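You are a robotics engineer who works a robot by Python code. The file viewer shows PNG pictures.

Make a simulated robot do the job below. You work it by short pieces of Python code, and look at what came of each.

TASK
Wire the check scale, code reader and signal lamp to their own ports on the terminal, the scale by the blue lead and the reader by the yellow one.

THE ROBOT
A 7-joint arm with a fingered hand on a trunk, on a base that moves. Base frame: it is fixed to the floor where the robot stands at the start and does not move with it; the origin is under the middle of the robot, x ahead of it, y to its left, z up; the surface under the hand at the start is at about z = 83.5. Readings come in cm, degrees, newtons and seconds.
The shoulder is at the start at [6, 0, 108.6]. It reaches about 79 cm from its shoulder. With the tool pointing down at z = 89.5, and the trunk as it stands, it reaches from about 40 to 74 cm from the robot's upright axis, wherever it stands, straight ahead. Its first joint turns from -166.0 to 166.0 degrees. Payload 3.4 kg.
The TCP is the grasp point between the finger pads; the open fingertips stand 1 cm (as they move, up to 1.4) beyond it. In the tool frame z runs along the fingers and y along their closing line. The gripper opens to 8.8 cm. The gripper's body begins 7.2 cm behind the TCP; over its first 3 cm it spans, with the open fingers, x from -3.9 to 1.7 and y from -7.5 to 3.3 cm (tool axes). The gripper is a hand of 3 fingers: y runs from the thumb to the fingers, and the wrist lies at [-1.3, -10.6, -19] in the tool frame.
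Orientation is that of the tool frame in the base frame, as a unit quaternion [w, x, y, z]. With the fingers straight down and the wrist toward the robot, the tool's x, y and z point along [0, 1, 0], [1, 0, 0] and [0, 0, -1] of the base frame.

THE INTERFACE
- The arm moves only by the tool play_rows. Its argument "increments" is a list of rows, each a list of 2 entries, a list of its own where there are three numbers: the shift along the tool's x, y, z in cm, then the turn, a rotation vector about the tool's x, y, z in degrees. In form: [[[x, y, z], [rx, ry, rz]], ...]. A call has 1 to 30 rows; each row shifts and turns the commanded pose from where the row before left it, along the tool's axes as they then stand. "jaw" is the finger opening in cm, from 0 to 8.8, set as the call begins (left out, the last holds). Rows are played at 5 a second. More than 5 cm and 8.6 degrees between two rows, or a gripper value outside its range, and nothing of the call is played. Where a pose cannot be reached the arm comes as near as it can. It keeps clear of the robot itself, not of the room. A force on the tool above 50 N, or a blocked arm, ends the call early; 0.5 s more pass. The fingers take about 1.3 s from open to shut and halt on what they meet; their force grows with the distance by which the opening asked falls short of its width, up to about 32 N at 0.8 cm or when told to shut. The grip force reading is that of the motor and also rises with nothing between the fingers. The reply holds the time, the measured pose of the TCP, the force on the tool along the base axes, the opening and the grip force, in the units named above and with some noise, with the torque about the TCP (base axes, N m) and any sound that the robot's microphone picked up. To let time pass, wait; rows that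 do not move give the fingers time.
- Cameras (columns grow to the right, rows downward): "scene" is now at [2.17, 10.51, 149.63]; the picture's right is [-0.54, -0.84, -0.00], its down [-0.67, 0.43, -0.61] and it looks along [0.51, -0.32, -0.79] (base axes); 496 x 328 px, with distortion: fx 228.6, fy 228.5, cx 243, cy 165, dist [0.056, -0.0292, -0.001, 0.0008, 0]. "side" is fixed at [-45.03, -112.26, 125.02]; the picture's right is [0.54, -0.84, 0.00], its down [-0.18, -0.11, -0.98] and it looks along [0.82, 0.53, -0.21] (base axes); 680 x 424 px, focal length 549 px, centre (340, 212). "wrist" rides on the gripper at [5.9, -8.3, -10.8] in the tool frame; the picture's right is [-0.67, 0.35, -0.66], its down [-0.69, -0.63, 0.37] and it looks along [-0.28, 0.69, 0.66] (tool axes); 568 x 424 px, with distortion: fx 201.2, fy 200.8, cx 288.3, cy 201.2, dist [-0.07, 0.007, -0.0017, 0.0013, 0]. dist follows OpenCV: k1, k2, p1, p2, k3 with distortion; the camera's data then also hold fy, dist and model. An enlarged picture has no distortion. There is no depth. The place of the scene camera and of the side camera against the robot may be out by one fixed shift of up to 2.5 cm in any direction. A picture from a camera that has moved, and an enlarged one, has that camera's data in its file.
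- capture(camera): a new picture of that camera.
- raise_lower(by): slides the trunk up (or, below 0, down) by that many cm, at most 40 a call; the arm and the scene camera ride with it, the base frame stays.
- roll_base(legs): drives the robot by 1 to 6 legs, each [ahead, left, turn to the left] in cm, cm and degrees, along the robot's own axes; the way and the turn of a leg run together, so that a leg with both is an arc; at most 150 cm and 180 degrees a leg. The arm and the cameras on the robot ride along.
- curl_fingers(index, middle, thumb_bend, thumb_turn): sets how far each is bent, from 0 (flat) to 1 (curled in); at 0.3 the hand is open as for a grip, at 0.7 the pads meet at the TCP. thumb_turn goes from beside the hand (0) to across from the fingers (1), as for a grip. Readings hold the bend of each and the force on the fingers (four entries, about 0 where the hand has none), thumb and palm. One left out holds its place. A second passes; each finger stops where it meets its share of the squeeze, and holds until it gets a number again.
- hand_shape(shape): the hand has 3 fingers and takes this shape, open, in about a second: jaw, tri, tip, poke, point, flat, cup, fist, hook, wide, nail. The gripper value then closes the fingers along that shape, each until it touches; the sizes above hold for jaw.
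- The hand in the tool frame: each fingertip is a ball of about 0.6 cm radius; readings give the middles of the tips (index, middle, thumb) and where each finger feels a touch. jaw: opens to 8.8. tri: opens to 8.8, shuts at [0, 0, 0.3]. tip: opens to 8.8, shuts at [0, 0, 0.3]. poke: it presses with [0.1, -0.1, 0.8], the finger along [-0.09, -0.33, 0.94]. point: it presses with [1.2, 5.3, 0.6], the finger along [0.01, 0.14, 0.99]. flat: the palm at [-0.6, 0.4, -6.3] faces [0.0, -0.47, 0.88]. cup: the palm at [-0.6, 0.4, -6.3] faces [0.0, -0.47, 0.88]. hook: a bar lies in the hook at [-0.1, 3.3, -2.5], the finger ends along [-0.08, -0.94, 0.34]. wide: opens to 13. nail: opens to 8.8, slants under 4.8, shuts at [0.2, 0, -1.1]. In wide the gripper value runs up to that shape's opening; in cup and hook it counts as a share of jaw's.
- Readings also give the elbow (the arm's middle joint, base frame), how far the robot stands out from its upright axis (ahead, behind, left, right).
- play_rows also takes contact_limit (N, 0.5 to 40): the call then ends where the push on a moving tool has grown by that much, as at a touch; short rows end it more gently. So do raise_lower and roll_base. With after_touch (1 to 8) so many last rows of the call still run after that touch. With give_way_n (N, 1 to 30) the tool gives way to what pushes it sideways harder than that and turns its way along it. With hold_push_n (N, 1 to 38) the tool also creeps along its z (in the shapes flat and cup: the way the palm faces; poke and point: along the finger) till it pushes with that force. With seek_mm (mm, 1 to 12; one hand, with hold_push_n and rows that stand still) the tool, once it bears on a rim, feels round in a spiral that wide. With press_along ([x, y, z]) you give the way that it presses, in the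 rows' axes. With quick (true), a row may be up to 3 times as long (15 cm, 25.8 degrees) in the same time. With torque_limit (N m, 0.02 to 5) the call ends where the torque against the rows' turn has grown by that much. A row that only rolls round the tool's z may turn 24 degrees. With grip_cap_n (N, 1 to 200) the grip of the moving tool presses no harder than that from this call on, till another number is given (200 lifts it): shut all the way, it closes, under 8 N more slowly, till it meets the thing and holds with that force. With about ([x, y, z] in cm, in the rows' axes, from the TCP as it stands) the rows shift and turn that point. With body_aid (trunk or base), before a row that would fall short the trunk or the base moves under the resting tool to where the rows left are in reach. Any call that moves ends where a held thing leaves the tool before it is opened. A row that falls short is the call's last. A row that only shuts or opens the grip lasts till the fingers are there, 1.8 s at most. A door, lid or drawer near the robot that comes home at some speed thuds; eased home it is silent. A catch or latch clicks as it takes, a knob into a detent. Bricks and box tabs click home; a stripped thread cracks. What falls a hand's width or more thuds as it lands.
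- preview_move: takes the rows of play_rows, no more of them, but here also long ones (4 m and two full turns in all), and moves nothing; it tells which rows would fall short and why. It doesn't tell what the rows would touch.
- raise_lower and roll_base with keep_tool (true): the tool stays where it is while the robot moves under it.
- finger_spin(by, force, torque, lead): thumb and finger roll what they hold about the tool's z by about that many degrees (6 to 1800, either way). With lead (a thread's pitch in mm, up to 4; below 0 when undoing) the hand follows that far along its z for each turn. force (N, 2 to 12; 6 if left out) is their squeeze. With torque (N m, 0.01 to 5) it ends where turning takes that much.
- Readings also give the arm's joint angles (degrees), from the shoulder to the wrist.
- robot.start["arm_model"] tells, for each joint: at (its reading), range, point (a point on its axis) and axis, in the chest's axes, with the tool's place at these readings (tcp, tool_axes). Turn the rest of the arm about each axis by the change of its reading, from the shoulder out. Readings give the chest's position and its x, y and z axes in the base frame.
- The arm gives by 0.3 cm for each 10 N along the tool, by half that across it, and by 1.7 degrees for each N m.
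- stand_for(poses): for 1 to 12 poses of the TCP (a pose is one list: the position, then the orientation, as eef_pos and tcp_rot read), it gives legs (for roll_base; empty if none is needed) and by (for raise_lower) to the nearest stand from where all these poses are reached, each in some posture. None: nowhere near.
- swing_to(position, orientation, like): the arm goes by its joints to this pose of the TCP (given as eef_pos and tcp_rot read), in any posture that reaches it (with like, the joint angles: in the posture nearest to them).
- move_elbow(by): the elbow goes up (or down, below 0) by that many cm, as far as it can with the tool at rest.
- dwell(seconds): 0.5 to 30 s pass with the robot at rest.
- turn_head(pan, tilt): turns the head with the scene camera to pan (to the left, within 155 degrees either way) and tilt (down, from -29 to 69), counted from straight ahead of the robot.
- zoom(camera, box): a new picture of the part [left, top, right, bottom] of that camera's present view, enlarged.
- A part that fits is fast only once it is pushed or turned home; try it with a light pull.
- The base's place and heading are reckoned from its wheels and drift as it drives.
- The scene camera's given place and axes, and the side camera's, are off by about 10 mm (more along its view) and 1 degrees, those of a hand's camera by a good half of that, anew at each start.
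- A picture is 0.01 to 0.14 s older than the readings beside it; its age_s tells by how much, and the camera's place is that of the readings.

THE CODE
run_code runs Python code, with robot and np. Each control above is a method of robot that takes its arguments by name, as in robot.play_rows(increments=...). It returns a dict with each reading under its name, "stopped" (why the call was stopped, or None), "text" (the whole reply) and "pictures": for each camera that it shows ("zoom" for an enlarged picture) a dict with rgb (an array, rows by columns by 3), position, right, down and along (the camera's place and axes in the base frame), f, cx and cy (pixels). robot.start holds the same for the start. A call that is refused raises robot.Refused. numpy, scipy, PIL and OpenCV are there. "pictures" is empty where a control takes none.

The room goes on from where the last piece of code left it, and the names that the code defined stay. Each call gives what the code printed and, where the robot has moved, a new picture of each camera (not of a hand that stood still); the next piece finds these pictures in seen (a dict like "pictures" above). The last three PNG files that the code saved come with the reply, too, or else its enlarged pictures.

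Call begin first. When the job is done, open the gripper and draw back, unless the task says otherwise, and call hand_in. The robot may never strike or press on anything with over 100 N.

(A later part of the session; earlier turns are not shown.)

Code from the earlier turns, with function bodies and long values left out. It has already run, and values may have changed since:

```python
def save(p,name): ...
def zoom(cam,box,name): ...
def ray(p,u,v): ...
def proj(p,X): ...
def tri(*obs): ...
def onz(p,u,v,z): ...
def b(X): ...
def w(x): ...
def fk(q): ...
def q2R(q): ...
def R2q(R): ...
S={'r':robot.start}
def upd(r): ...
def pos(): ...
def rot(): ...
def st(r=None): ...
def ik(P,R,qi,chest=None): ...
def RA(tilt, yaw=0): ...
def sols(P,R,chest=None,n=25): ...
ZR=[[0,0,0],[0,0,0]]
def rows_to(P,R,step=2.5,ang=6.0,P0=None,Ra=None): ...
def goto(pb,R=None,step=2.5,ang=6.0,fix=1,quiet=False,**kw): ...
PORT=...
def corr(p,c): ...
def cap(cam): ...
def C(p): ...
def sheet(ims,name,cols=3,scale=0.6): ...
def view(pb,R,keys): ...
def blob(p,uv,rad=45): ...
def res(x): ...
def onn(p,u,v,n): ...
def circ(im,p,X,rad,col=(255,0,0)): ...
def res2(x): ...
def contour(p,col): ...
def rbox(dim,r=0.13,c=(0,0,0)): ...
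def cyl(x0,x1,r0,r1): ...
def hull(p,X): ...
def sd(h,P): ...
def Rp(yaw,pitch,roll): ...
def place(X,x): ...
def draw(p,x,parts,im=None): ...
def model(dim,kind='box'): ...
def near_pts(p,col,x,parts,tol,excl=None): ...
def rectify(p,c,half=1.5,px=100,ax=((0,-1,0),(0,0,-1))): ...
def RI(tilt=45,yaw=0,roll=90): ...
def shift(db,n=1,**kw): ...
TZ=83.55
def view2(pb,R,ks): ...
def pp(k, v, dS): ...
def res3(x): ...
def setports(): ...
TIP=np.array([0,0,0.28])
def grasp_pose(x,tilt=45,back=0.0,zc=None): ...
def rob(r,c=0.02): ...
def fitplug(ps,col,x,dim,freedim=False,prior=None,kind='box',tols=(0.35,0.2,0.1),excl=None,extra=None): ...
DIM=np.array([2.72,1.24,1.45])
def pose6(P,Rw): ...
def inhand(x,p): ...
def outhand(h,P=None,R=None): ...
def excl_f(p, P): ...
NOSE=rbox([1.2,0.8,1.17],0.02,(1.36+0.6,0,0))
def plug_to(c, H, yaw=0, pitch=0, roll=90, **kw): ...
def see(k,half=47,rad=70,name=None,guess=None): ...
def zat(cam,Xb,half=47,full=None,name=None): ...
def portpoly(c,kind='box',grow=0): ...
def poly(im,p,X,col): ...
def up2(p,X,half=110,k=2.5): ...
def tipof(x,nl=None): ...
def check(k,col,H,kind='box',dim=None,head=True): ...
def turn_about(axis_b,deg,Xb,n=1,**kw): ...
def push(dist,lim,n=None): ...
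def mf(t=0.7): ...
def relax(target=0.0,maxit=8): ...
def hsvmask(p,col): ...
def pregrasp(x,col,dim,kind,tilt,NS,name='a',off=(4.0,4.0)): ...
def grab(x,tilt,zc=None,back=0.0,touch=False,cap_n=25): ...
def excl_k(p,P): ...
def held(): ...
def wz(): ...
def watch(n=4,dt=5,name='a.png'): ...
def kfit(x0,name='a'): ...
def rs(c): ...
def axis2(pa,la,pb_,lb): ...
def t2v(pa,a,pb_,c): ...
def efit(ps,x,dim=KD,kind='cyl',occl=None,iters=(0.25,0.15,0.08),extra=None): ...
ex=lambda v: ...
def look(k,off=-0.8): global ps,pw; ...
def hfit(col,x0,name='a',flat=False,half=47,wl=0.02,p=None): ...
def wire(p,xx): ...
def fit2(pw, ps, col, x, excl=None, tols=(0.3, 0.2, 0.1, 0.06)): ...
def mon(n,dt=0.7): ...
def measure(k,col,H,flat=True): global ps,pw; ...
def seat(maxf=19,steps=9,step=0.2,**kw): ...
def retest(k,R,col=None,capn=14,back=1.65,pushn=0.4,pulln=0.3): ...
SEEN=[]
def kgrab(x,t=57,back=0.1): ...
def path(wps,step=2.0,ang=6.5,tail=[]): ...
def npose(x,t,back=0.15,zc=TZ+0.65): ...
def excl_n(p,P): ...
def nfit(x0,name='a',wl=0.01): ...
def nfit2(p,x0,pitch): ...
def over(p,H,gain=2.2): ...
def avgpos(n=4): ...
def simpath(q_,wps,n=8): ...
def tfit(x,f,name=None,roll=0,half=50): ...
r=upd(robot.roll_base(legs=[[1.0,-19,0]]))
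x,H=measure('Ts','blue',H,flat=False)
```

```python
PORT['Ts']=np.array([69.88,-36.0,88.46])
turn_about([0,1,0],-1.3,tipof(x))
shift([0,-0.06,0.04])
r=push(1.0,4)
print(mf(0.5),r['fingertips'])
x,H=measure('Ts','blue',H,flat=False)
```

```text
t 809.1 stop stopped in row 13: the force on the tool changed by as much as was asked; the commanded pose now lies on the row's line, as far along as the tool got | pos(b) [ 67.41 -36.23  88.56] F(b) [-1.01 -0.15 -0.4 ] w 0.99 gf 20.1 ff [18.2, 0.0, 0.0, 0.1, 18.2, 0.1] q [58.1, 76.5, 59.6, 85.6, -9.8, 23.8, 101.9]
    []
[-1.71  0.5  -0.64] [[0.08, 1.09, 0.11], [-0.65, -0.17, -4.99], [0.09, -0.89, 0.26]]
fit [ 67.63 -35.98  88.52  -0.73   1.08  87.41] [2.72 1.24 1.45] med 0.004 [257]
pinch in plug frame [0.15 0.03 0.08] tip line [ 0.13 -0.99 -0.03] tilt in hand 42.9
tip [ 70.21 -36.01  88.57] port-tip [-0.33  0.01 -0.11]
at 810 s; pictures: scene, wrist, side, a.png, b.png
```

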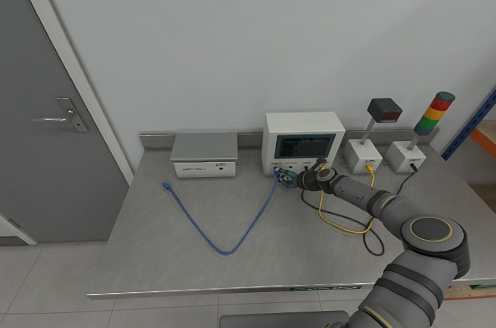

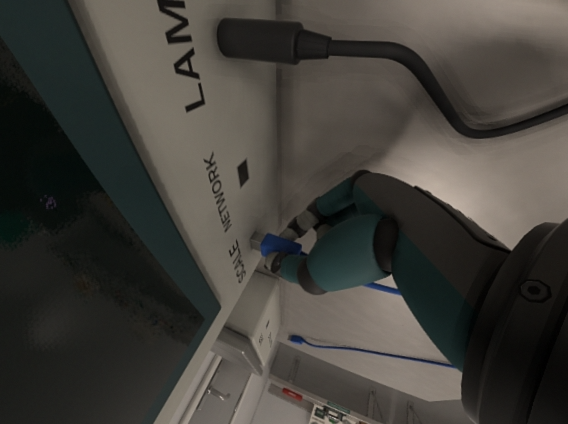

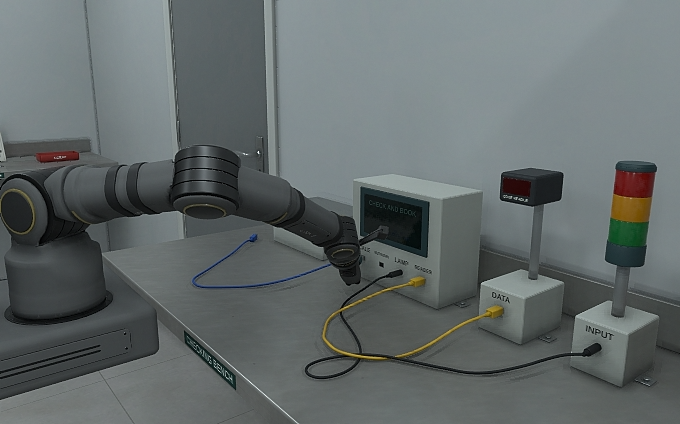

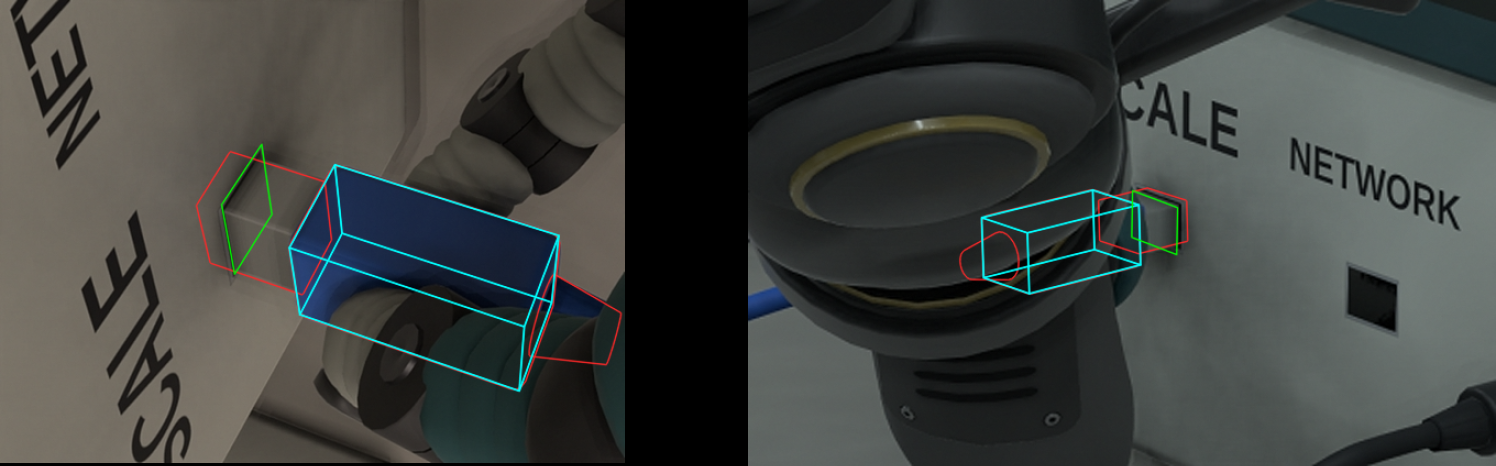

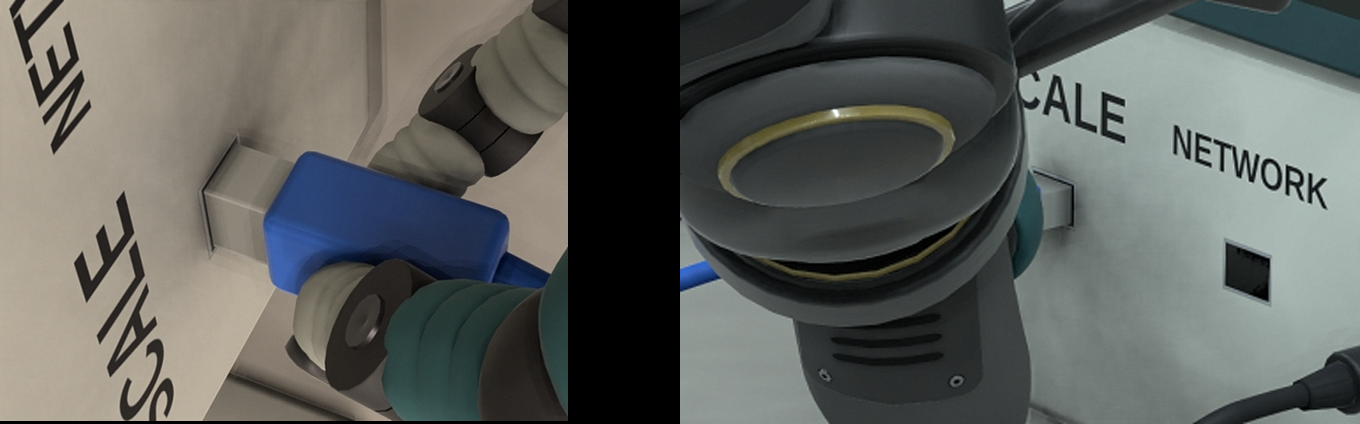

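```python
sn=seat(maxf=19,steps=9,step=0.2)
print(sn,S['r'].get('touch'))
x,H=measure('Ts','blue',H,flat=False)
```

```text
810.9 [ 67.49 -36.31  88.67] F [-2.1  -0.97 -0.2 ] 19.1 [0.02, 0.98, 0.31] [0.12, -1.01, 0.18] [] None
811.7 [ 67.76 -36.26  88.59] F [-2.65 -0.32 -0.6 ] 20.0 [0.18, 0.96, 0.37] [0.18, -0.93, 0.12] [] None
812.3 [ 67.91 -36.2   88.53] F [-4.87 -1.22 -0.5 ] 20.4 [0.18, 0.96, 0.37] [0.18, -0.93, 0.12] [] None
813.1 [ 67.93 -36.27  88.55] F [-7.04 -0.52 -0.8 ] 19.9 [0.18, 0.96, 0.37] [0.0, -0.91, 0.17] [] None
814.0 [ 68.   -36.27  88.52] F [-9.13 -0.63 -0.1 ] 20.4 [0.18, 0.96, 0.37] [0.0, -0.91, 0.17] [] None
814.7 [ 68.06 -36.35  88.5 ] F [-10.6    0.22   1.7 ] 19.9 [0.18, 0.96, 0.37] [0.0, -0.91, 0.17] [] None
815.6 [ 68.42 -36.35  88.57] F [-10.41   0.29  -0.4 ] 19.9 [0.18, 0.96, 0.37] [0.0, -0.91, 0.17] ['heard: snap'] None
816.4 [ 68.38 -36.33  88.56] F [-12.46  -0.23   0.6 ] 19.3 [0.18, 0.96, 0.37] [0.0, -0.91, 0.17] [] None
True [[0.06, 0.64, 0.25], None, [-0.03, -0.68, 0.17]]
fit [ 68.52 -36.09  88.47   0.1    1.73  88.44] [2.72 1.24 1.45] med 0.004 [251]
pinch in plug frame [0.28 0.04 0.03] tip line [ 0.13 -0.99 -0.03] tilt in hand 43.5
tip [ 71.1  -36.08  88.55] port-tip [-1.22  0.08 -0.09]
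at 816 s; pictures: scene, wrist, side, a.png, b.png
```

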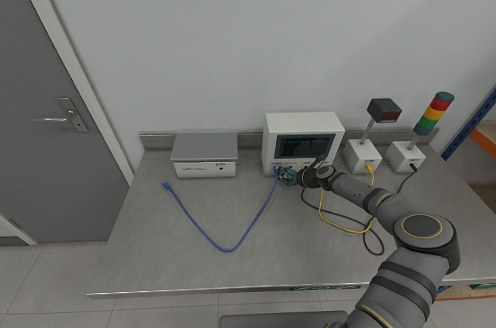

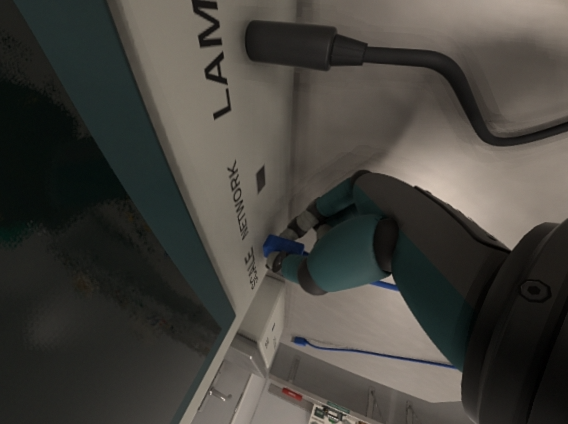

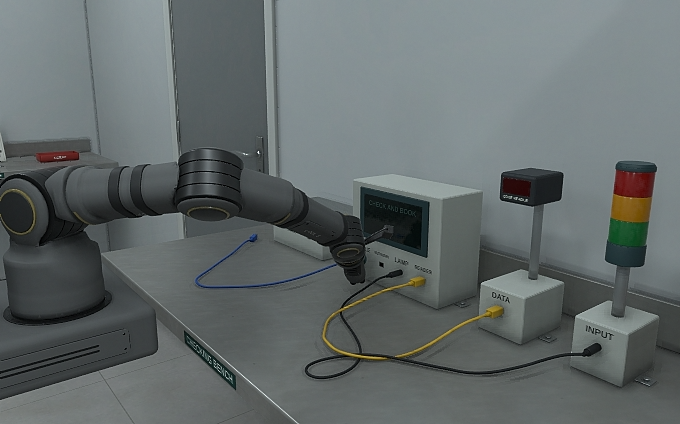

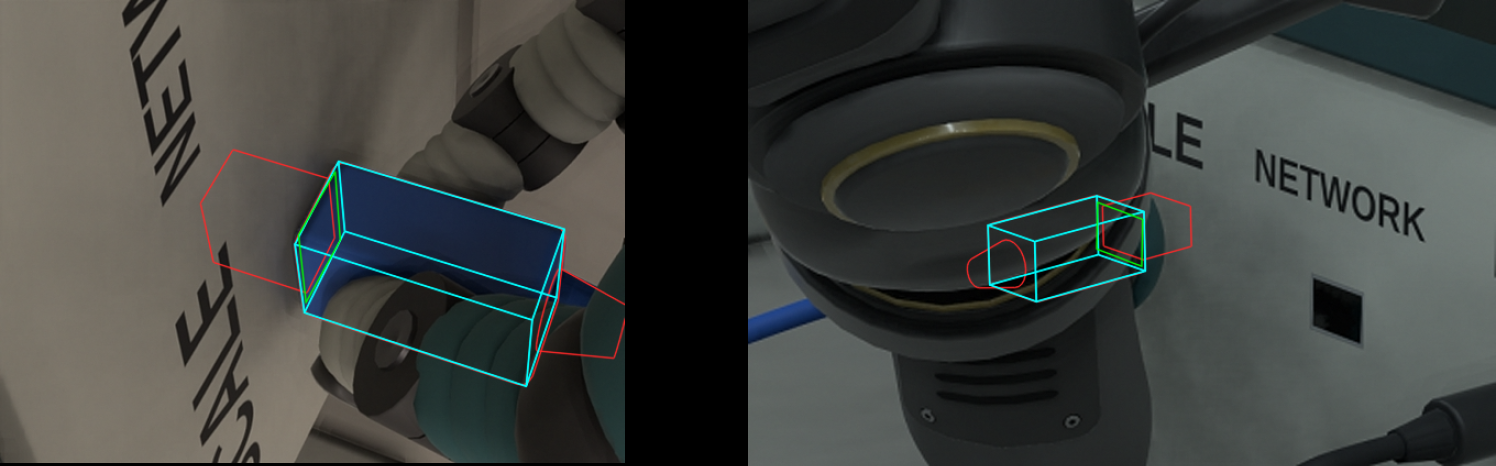

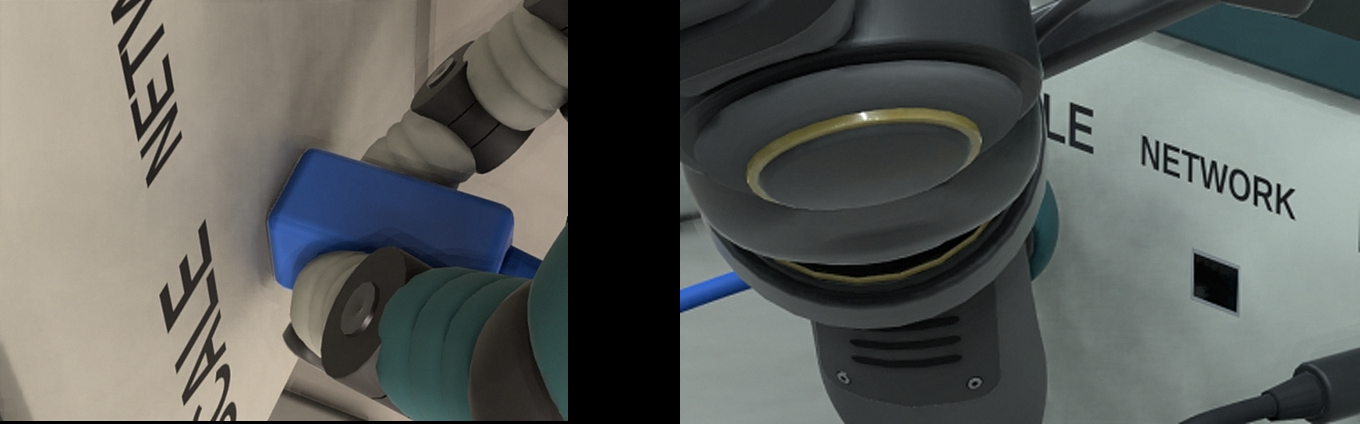

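```python
shift([-0.35,0,0],3);print(mf(0.5))
f=relax(2.0,7)
print('pull',f,b(pos()))
shift([0.3,0,0],3);f3=mf(0.5);print('push',f3);shift([min(0,f3[0]*0.03),0,0],1);print(mf(0.5))
upd(robot.play_rows(increments=[ZR]*5,jaw=2.3));st()
shift([-1.2,-2.6,0],6,contact_limit=2.5);st()
shift([-2,-0.5,2.0],3);st()
upd(robot.dwell(seconds=0.5));look('Ts',-1.0)
```

```text
[-6.6   1.31  1.  ]
   F [-6.61  1.49  0.62] pos [ 68.42 -36.17  88.63]
   F [-2.08  1.68  0.95] pos [ 68.37 -36.35  88.58]
   F [-0.91  1.78  0.9 ] pos [ 68.35 -36.36  88.58]
   F [1.01 2.6  0.81] pos [ 68.27 -36.29  88.56]
   F [ 1.57  2.52 -0.62] pos [ 68.26 -36.28  88.6 ]
pull [ 1.57  2.52 -0.62] [ 68.26 -36.28  88.6 ]
push [-3.2   1.69  0.27]
[-2.89  0.98  1.04]
t 827.2 stop None | pos(b) [ 68.49 -36.38  88.46] F(b) [ 0.02  0.54 -0.2 ] w 2.45 gf 0.1 ff [0.1, 0.0, 0.1, 0.0, 0.0, 0.1] q [56.1, 77.2, 59.2, 82.1, -9.0, 25.2, 101.5]
t 828.9 stop None | pos(b) [ 67.19 -38.93  88.44] F(b) [ 0.14 -0.38 -0.7 ] w 2.45 gf 0.1 ff [0.1, 0.0, 0.0, 0.1, 0.1, 0.0] q [60.2, 77.3, 59.6, 83.1, -8.7, 27.5, 98.9]
t 830.1 stop None | pos(b) [ 65.12 -39.35  90.52] F(b) [ 0.28 -1.07  0.9 ] w 2.45 gf 0.0 ff [0.0, 0.0, 0.1, 0.0, 0.1, 0.1] q [65.1, 72.9, 60.8, 90.1, -7.7, 26.8, 99.3]
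at 831 s; pictures: scene, wrist, side, a.png, b.png
```

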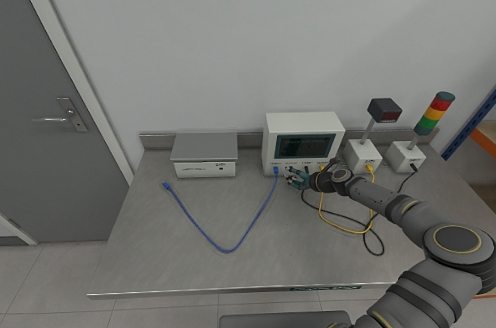

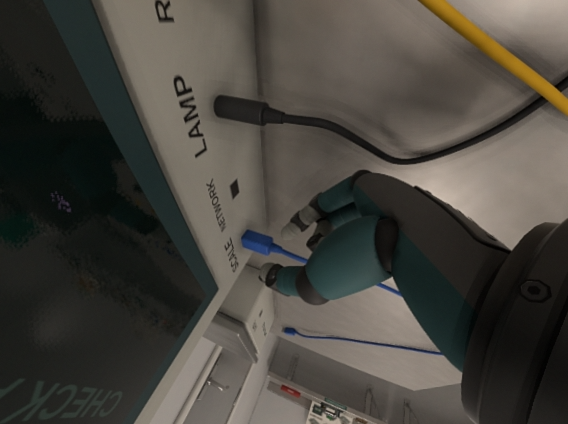

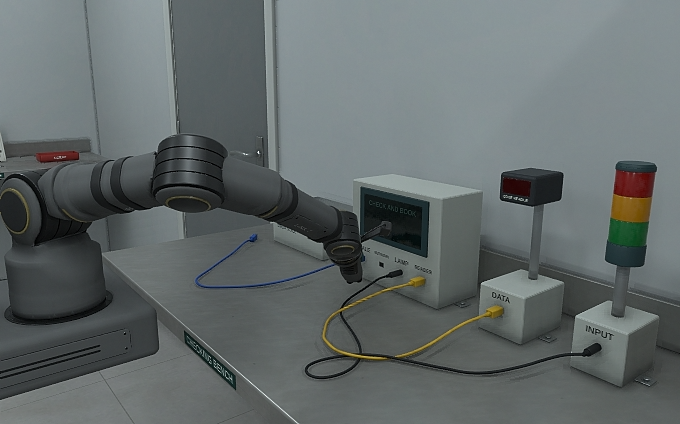

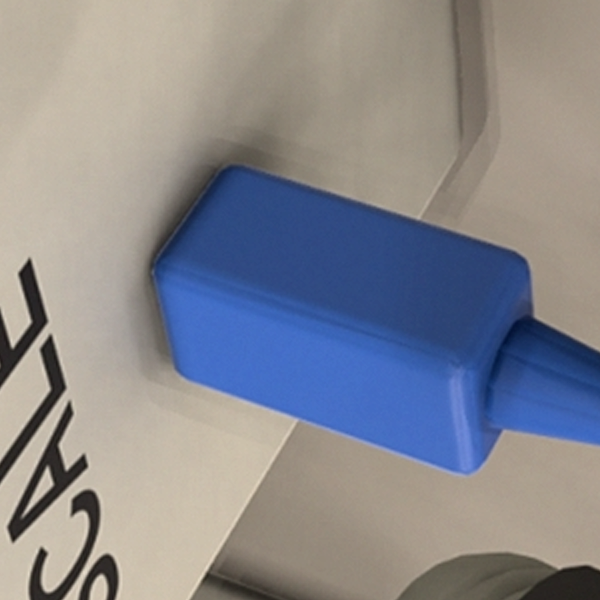

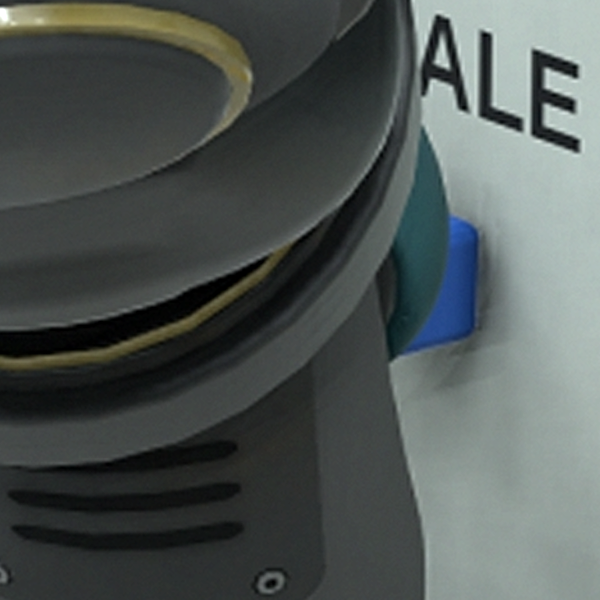

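```python
ok=path([([61,-39.5,97],RI(47,0,90)),([57,-36,100],RI(48,0,45)),([56,-34,100],RA(48,10))],step=2,ang=6.5)
r=upd(robot.roll_base(legs=[[-0.5,32,0]]));st();print(b(r['chest position']),r['robot x, y, heading'],b(r['elbow']))
```

```text
t 834.6 stop None | pos(b) [ 56.33 -35.05 100.03] F(b) [-0.36  0.4   0.2 ] w 2.45 gf 0.0 ff [0.0, 0.0, 0.1, 0.1, 0.0, 0.0] q [-62.7, 13.1, -58.9, 127.3, -59.2, 13.4, 172.7]
t 836.0 stop None | pos(b) [ 56.02 -33.93 100.06] F(b) [ 0.22 -0.03  0.  ] w 2.45 gf 0.0 ff [0.0, 0.0, 0.1, 0.1, 0.0, 0.1] q [-87.4, 41.5, -79.8, 129.2, -51.7, 8.6, 171.1]
t 838.1 stop None | pos(b) [55.58 -2.03 99.98] F(b) [-0.34 -0.23 -0.6 ] w 2.45 gf 0.0 ff [0.0, 0.0, 0.1, 0.1, 0.1, 0.1] q [-87.3, 41.5, -79.8, 129.3, -51.8, 8.5, 171.1]
[  3.33  -2.3  108.38] [2.5, -3.72, -20.2] [ 13.78  15.29 127.44]
at 838 s; pictures: scene, wrist, side
```

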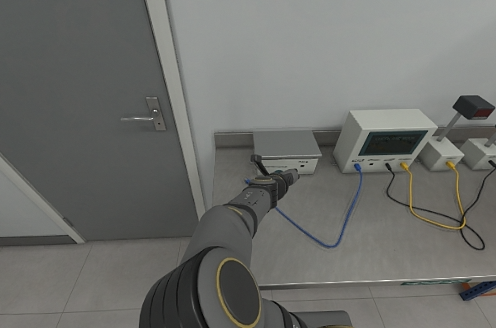

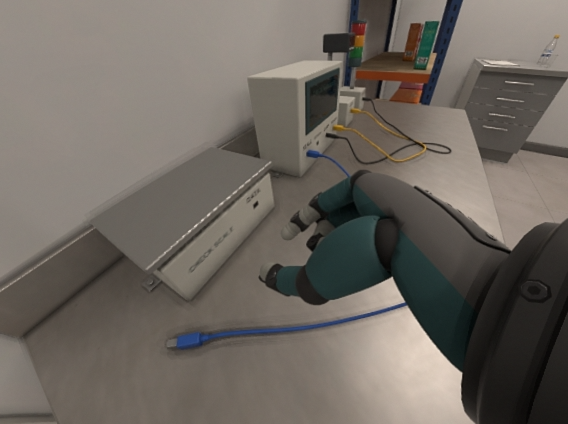

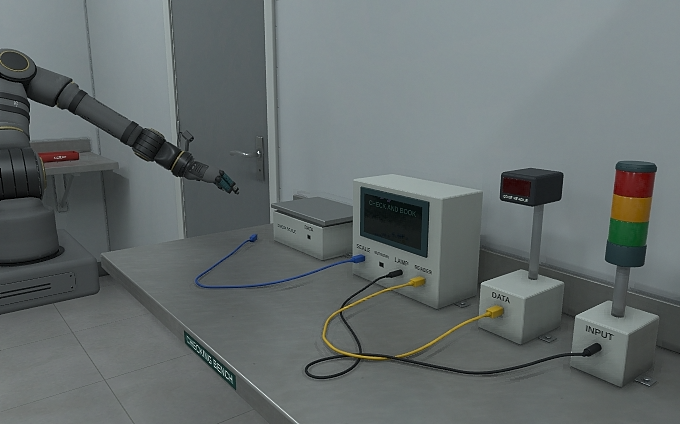

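```python
f=cap('wrist');c1=b(onz(C(f),187,341,TZ+0.7));print(c1)
p=zat('wrist',c1,half=40,full=f,name='b')
xa,ia=tfit(np.r_[c1,28,0,0],f,roll=0,half=40);xf,if_=tfit(np.r_[c1,28,0,90],f,roll=90,half=40)
sheet([ia,if_],'a.png',2,1);print(xa,xf)
c0=[3.3,-2.3,108.4];c1_=[3.3,-14,108.4]
W=[([52,2,106],RA(48,15),c0),(xa[:3],RA(48,xa[3]),c0),([61,1,90],RI(48,15,40),c0),([61,-6,90.5],RI(48,0,90),c0),([62,-15,90],RI(48,0,90),c1_),([68.3,-15,88.5],RI(46,0,90),c1_)]
for q_ in ([-20,50,10,90,100,-60,10],[-55,80,-65,92,48,11,97]): simpath(q_,W)
```

```text
[66.07  6.27 84.25]
fit [65.72  6.05 84.28 42.05 -0.05  0.14] [2.72 1.24 1.45] med 0.004 [258]
fit [65.72  6.05 84.28 42.1  -0.06  0.23] [2.72 1.24 1.45] med 0.004 [258]
fit [65.84  6.09 84.17 38.26  0.03 89.73] [2.72 1.24 1.45] med 0.016 [171]
fit [65.84  6.09 84.17 38.33  0.03 89.75] [2.72 1.24 1.45] med 0.017 [170]
[65.72  6.05 84.28 42.07 -0.05  0.18] [65.84  6.09 84.17 38.3   0.03 89.74]
[ 52.   2. 106.] [-18.  -5.   5. 134.  98. -43.  -4.] 0.0 step 0 elbow [ 11.  -2. 135.]
[65.72  6.05 84.28] [ -3.  50.   8. 105.  22. -35.  44.] 0.0 step 12 elbow [ 32.  -1. 122.]
[61.  1. 90.] [  9.  31.  10. 114.  44.  -2.  60.] 0.0 step 5 elbow [ 26.  -4. 129.]
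[61.  -6.  90.5] [ 57.  52.  42. 105.  53.  24.  56.] 0.0 step 13 elbow [ 23. -20. 122.]
[ 62. -15.  90.] [ 54.  54.  42. 105.  57.  21.  54.] 0.0 step 1 elbow [ 24. -31. 122.]
[ 68.3 -15.   88.5] [38. 60. 30. 84. 53. 30. 64.] 0.0 step 3 elbow [ 29. -28. 119.]

[ 52.   2. 106.] [-108.   57. -103.  134.   45.   19.   76.] 0.0 step 0 elbow [  6.  19. 123.]
[65.72  6.05 84.28] [-32.  54. -25. 105.   9. -29.  81.] 0.0 step 14 elbow [ 30.   8. 121.]
[61.  1. 90.] [  6.  31.   8. 114.  20.  -2.  84.] 0.0 step 5 elbow [ 26.  -4. 129.]
[61.  -6.  90.5] [ 63.  57.  49. 105.  37.  20.  68.] 0.0 step 15 elbow [ 22. -22. 121.]
[ 62. -15.  90.] [ 58.  57.  47. 105.  47.  18.  61.] 0.0 step 1 elbow [ 24. -32. 121.]
[ 68.3 -15.   88.5] [40. 62. 33. 84. 48. 28. 67.] 0.0 step 3 elbow [ 29. -28. 118.]
at 838 s; pictures: b.png, a.png
```

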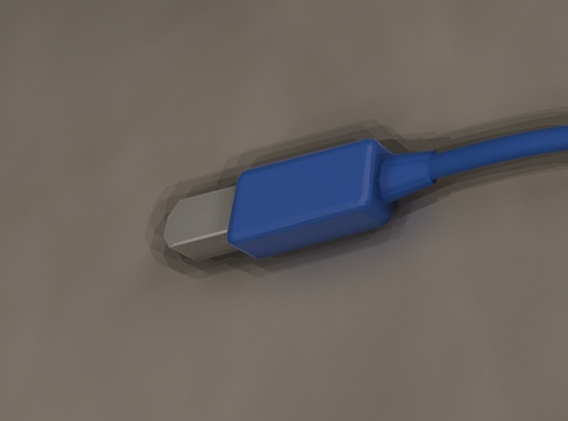

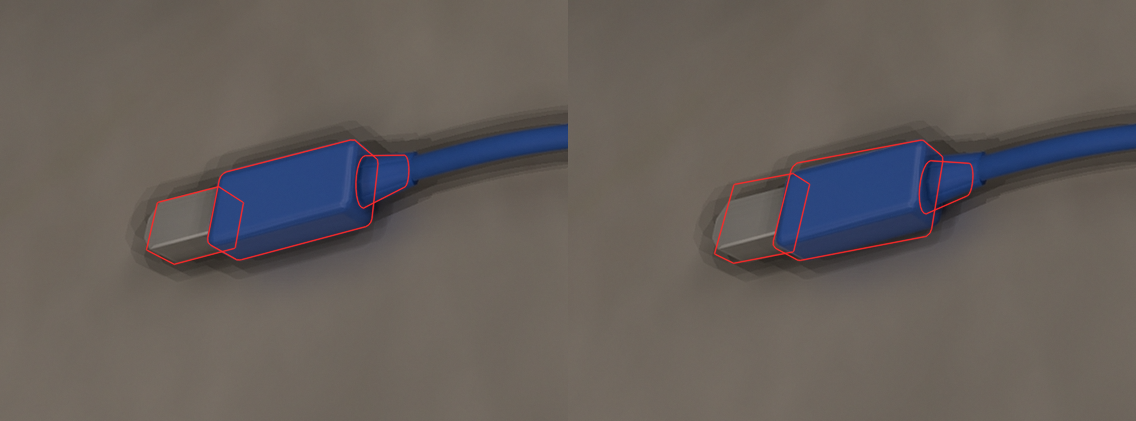

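```python
goto(b(pos())+[-2,0,4],fix=0)
try:
    r=upd(robot.swing_to(position=w([55,-2,103]).tolist(),orientation=list(map(float,R2q(RA(48,42)))),like=[-3,20,8,125,35,-30,35]));st()
except robot.Refused as e: print('refused',e)
xb1=pregrasp(xa,'blue',DIM,'box',48,NOSE);print(xb1)
```

```text
t 839.1 stop None | pos(b) [ 53.6   -1.89 104.04] F(b) [ 0.01 -0.32  0.6 ] w 2.45 gf 0.1 ff [0.0, 0.0, 0.0, 0.1, 0.1, 0.0] q [-101.2, 33.7, -93.2, 132.1, -45.9, 14.8, 158.0]
t 841.7 stop None | pos(b) [ 54.96  -2.09 102.97] F(b) [-0.08 -0.67 -0.4 ] w 2.45 gf 0.0 ff [0.1, 0.1, 0.1, 0.0, 0.0, 0.0] q [-39.1, -0.6, -42.2, 135.8, 1.5, -13.0, 59.7]
t 843.4 stop None | pos(b) [62.65  3.36 91.69] F(b) [-0.09 -0.03 -0.3 ] w 2.45 gf 0.2 ff [0.1, 0.1, 0.0, 0.0, 0.1, 0.0] q [-34.4, 37.0, -31.0, 117.9, -1.1, -27.0, 84.1]
t 844.4 stop None | pos(b) [62.82  3.27 88.45] F(b) [ 0.31  0.32 -0.2 ] w 2.45 gf 0.2 ff [0.0, 0.0, 0.0, 0.0, 0.0, 0.0] q [-33.9, 43.1, -29.9, 116.4, 2.0, -30.6, 83.9]
fit [65.67  6.08 84.27 41.87 -0.13 -0.21] [2.72 1.24 1.45] med 0.003 [270]
fit [65.67  6.08 84.27 41.93 -0.15 -0.17] [2.72 1.24 1.45] med 0.004 [272]
fit [65.67  6.08 84.27 41.93 -0.13 -0.22] [2.72 1.24 1.45] med 0.003 [268]
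[65.67  6.08 84.27 41.91 -0.13 -0.2 ]
at 845 s; pictures: scene, wrist, side, a.png
```

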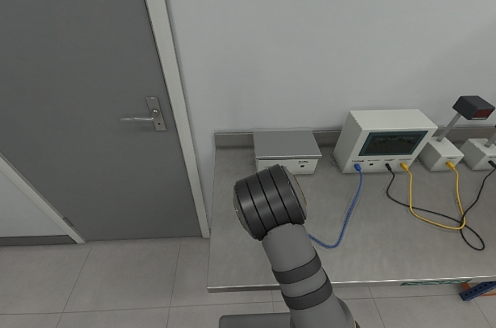

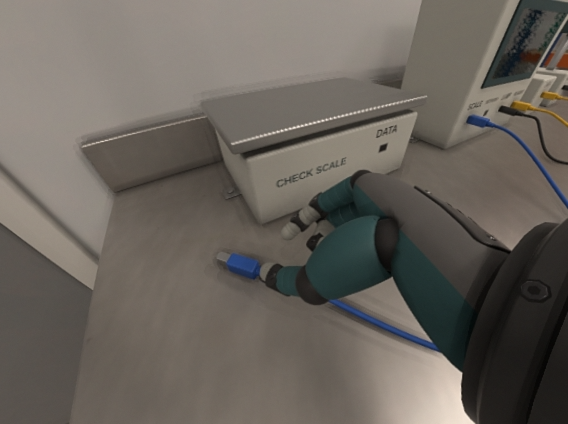

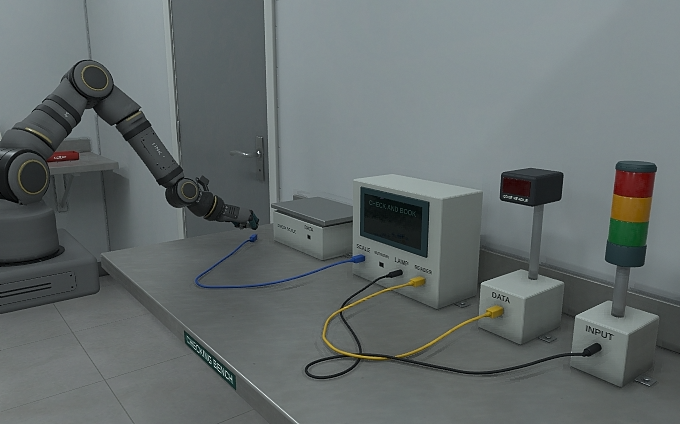

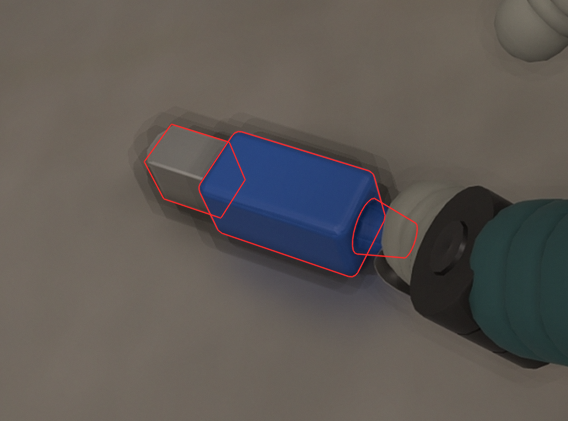

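```python
f=cap('wrist');print('scale corner',b(onz(C(f),260,224,TZ)))
g,R=grasp_pose(xb1,48,back=0.1,zc=TZ+0.78)
goto(g+[0,0,1.7],R,step=0.5,contact_limit=2.5,fix=1)
r=goto(g,R,step=0.25,contact_limit=1.5,fix=0);print(r.get('touch'))
upd(robot.dwell(seconds=0.5))
p=zat('wrist',xb1[:3],half=50,name='a')
for t_ in S['r']['fingertips']: print(Rp(xb1[3],0,0).T@(p['tcp']+p['R']@np.array(t_)-w(xb1[:3])))
xx,_=tfit(xb1,cap('wrist'))
print(S['r'].get('touch'))
```

```text
scale corner [70.46  2.64 83.55]
t 847.9 stop None | pos(b) [65.38  5.97 86.33] F(b) [-0.44  0.05  0.5 ] w 2.45 gf 0.0 ff [0.0, 0.0, 0.0, 0.0, 0.0, 0.0] q [-36.3, 51.4, -29.9, 106.9, 7.2, -27.6, 84.9]
t 850.2 stop None | pos(b) [65.4   5.93 84.66] F(b) [-1.39  0.03  0.3 ] w 2.45 gf 0.2 ff [0.0, 0.0, 0.0, 0.1, 0.0, 0.0] q [-34.6, 54.0, -28.3, 105.7, 6.8, -29.1, 85.5]
None
[-0.07 -1.68  0.06]
[-3.76  0.32  2.46]
[-0.01  1.99  0.16]
fit [65.8   6.13 84.27 42.38 -0.02 -0.19] [2.72 1.24 1.45] med 0.004 [358]
fit [65.8   6.13 84.27 42.39 -0.02 -0.18] [2.72 1.24 1.45] med 0.004 [359]
None
at 851 s; pictures: scene, wrist, side, a.png
```

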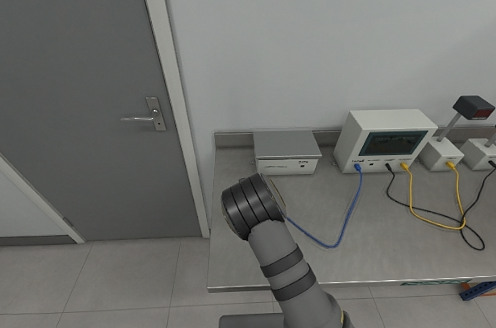

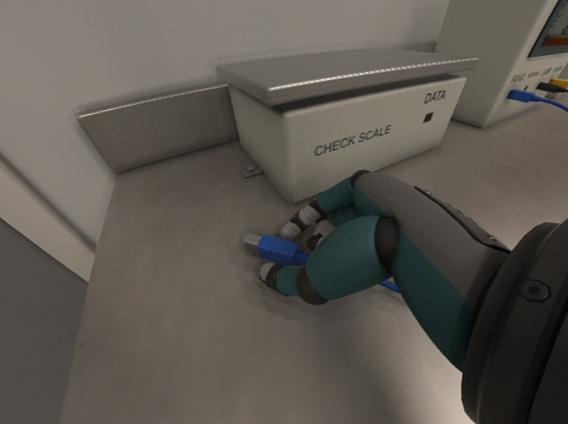

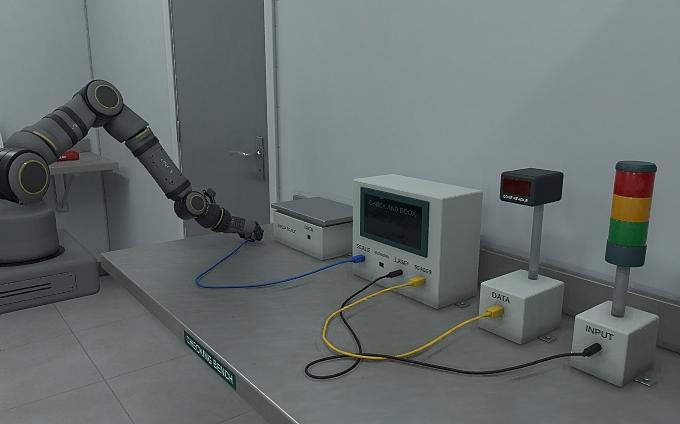

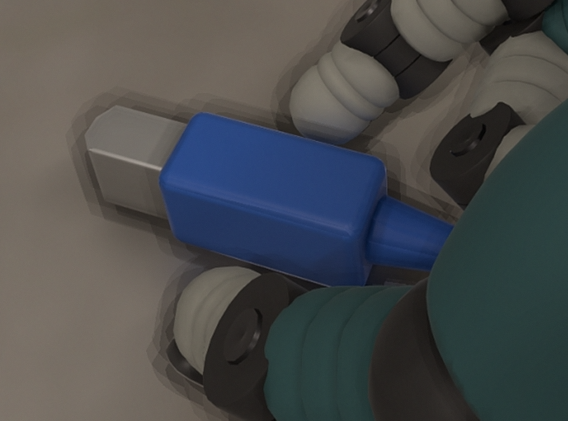

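```python
d=b(Rp(xb1[3],0,0)[:,0]);lf=np.array([-d[1],d[0],0])
r=shift(-0.1*lf+[0,0,-0.12],3,contact_limit=1.5);st();print(r.get('touch'))
r=upd(robot.play_rows(increments=[ZR]*10,jaw=0,grip_cap_n=20));st();print(r['fingertips'],r.get('touch'))
r=shift([0,0,1.2],3);st();print(r['fingertips'],r.get('touch'))
mon(2)
x,H,p=hfit('blue',np.r_[b(pos()+rot()@TIP),42,0,0])
```

```text
t 852.2 stop stopped in row 3: the force on the tool changed by as much as was asked; the commanded pose now lies on the row's line, as far along as the tool got | pos(b) [65.45  5.84 84.46] F(b) [-1.13 -0.41  2.3 ] w 2.34 gf 0.0 ff [0.0, 0.0, 0.0, 0.0, 2.3, 0.1] q [-34.3, 54.3, -28.2, 105.4, 6.6, -29.1, 85.6]
[None, None, [-0.43, -1.99, 1.0]]
t 855.0 stop None | pos(b) [65.46  5.83 84.43] F(b) [-1.23 -0.12  1.9 ] w 0.61 gf 11.4 ff [18.0, 0.0, 0.1, 0.0, 19.5, 0.0] q [-34.4, 54.3, -28.2, 105.4, 6.7, -29.1, 85.5]
[[0.16, 0.91, 0.41], [-0.61, -0.13, -4.91], [0.05, -0.95, 0.22]] [[0.16, 0.62, 0.4], None, [0.09, -0.7, 0.27]]
t 856.2 stop None | pos(b) [65.45  5.8  85.57] F(b) [-0.44  0.05 -0.3 ] w 0.56 gf 9.0 ff [9.1, 0.0, 0.1, 0.0, 9.2, 0.0] q [-34.6, 52.1, -28.5, 106.3, 6.2, -28.0, 85.0]
[[0.03, 0.87, 0.44], [-0.61, -0.13, -4.91], [0.36, -1.08, 0.36]] [[0.15, 0.6, 0.37], None, [0.23, -0.7, 0.31]]
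857.0 0.57 9.6 [9.9, 0.0, 0.0, 0.0, 10.0, 0.1] [0.03, 0.87, 0.44] [0.09, -1.15, 0.33] [0.65, 1.0, 0.67, 1.0]
857.6 0.57 9.8 [9.8, 0.0, 0.1, 0.0, 9.9, 0.0] [0.03, 0.87, 0.44] [0.09, -1.15, 0.33] [0.65, 1.0, 0.67, 1.0]
fit [65.69  6.08 85.51 40.37  0.17  2.28] [2.72 1.24 1.45] med 0.004 [261]
pinch in plug frame [-0.08  0.07 -0.18] tip line [ 0.05 -1.   -0.02] tilt in hand 47.9
at 858 s; pictures: scene, wrist, side, a.png
```

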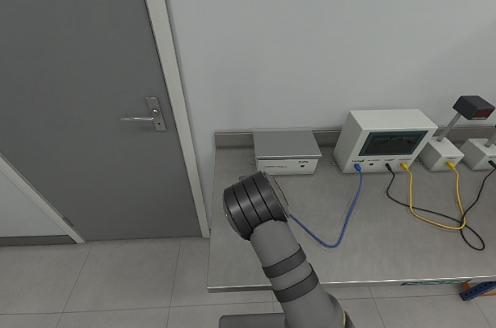

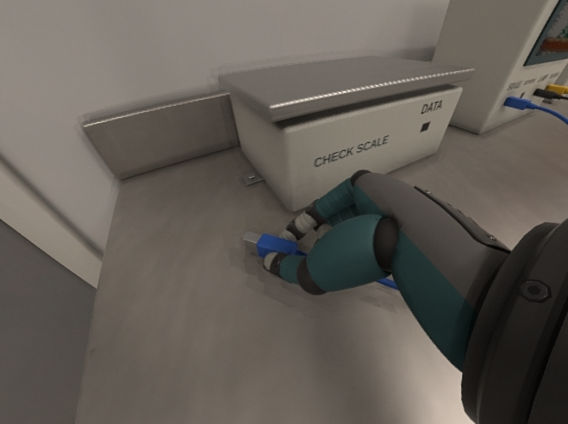

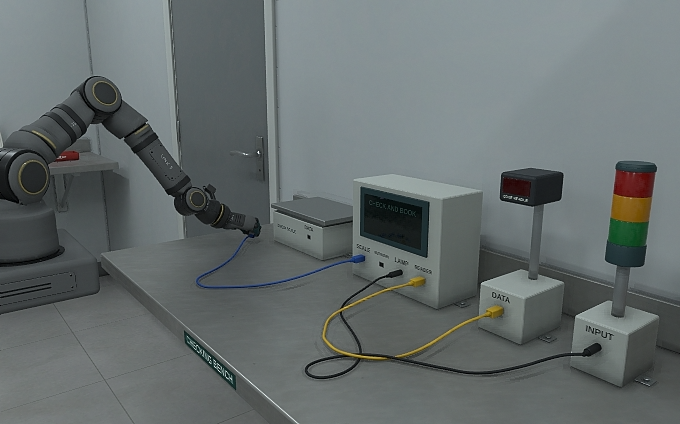

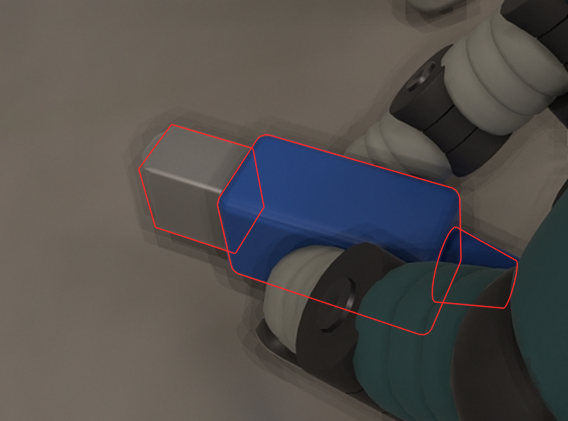

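```python
ok=path([([63,4,88.5],RI(48,36,12)),([61.5,-1,90.5],RI(48,24,50)),([61,-7,91],RI(48,10,90))],step=1.5,ang=6.5)
print(held(),S['r']['fingertips'])
r=upd(robot.roll_base(legs=[[0,-8,0]]));st();print(b(r['chest position']),r['robot x, y, heading'])
upd(robot.dwell(seconds=0.5))
x,H,p=hfit('blue',outhand(H))
SEEN.clear();o1=see('S',rad=100)
if SEEN: sheet(SEEN,'b.png',1,1)
```

```text
t 861.7 stop None | pos(b) [61.19 -5.26 90.98] F(b) [-0.26  0.12 -1.2 ] w 0.58 gf 9.3 ff [9.5, 0.0, 0.0, 0.0, 9.5, 0.0] q [66.9, 65.2, 60.6, 98.6, -13.5, 26.8, 96.4]
t 862.5 stop None | pos(b) [61.   -7.11 90.96] F(b) [-0.27 -0.73  0.  ] w 0.58 gf 9.2 ff [9.4, 0.1, 0.0, 0.1, 9.4, 0.0] q [70.9, 72.1, 62.6, 95.2, -8.3, 32.2, 95.9]
True [[0.03, 0.87, 0.44], [-0.61, -0.13, -4.91], [-0.05, -1.1, 0.32]]
t 863.9 stop None | pos(b) [ 61.01 -15.33  90.86] F(b) [ 0.03 -0.09 -0.8 ] w 0.61 gf 9.0 ff [9.7, 0.1, 0.0, 0.0, 9.5, 0.0] q [70.9, 72.0, 62.6, 95.3, -8.3, 32.2, 95.8]
[  3.46 -10.62 108.45] [-0.65, -11.37, -20.3]
fit [ 61.35 -15.07  91.01   8.72  -0.29  95.73] [2.72 1.24 1.45] med 0.004 [261]
pinch in plug frame [-0.11  0.05 -0.02] tip line [ 0.03 -1.   -0.05] tilt in hand 46.8
S on z [ 70.02 -14.79  88.52] on n [ 69.93 -14.89  88.6 ]
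at 864 s; pictures: scene, wrist, side, a.png, b.png
```

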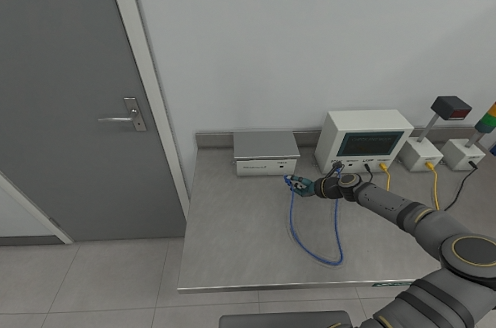

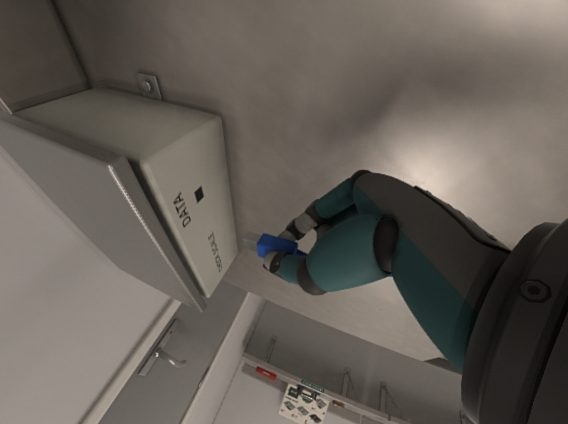

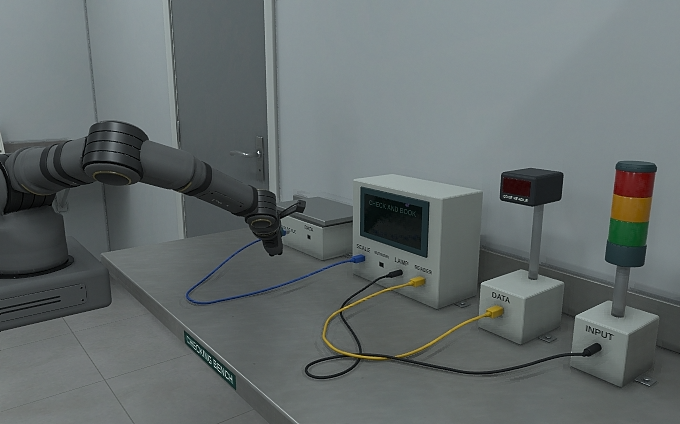

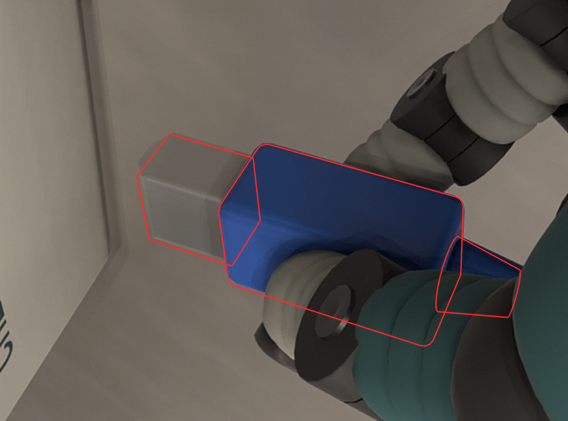

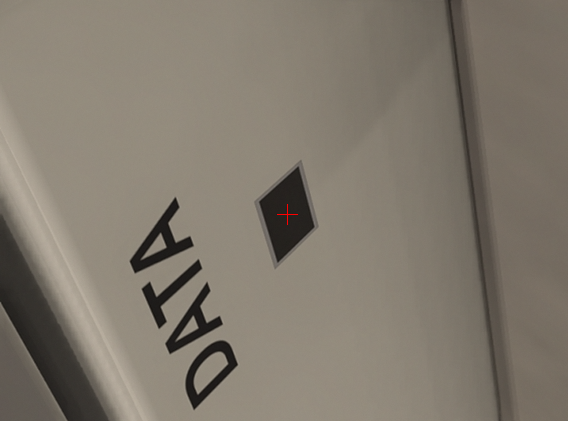

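```python
PORT['S']=np.array([70.0,-14.81,88.52])
plug_to([64.5,-14.85,88.9],H,roll=91,step=1.0,ang=3,fix=0)
upd(robot.dwell(seconds=0.5))
SEEN.clear();o2=see('S',rad=70)
x,H,p=hfit('blue',outhand(H))
plug_to([66.8,-14.81,88.52],H,step=0.6,ang=3,fix=1,contact_limit=3)
upd(robot.dwell(seconds=0.5))
x,H=measure('S','blue',H,flat=False)
```

```text
t 865.7 stop None | pos(b) [ 63.97 -14.86  88.88] F(b) [ 0.37 -0.72 -0.4 ] w 0.66 gf 9.1 ff [9.7, 0.0, 0.1, 0.0, 9.4, 0.0] q [63.8, 68.8, 57.2, 95.9, -7.7, 18.7, 101.8]
S on z [ 69.93 -14.74  88.52] on n [ 70.   -14.65  88.45]
fit [ 64.24 -14.67  88.99   0.41   2.11  89.32] [2.72 1.24 1.45] med 0.004 [268]
pinch in plug frame [-0.12  0.06 -0.02] tip line [ 0.05 -1.   -0.06] tilt in hand 46.9
t 868.3 stop None | pos(b) [ 66.39 -14.84  88.61] F(b) [ 0.25  0.2  -0.6 ] w 0.66 gf 9.3 ff [9.6, 0.0, 0.1, 0.0, 9.6, 0.0] q [58.1, 70.2, 55.3, 87.7, -6.3, 22.7, 103.9]
fit [ 66.79 -14.62  88.76   0.38   0.22  90.19] [2.72 1.24 1.45] med 0.004 [268]
pinch in plug frame [-0.12  0.06 -0.02] tip line [ 0.05 -1.   -0.06] tilt in hand 47.4
tip [ 69.37 -14.61  88.77] port-tip [ 0.63 -0.2  -0.25]
at 869 s; pictures: scene, wrist, side, a.png, b.png
```

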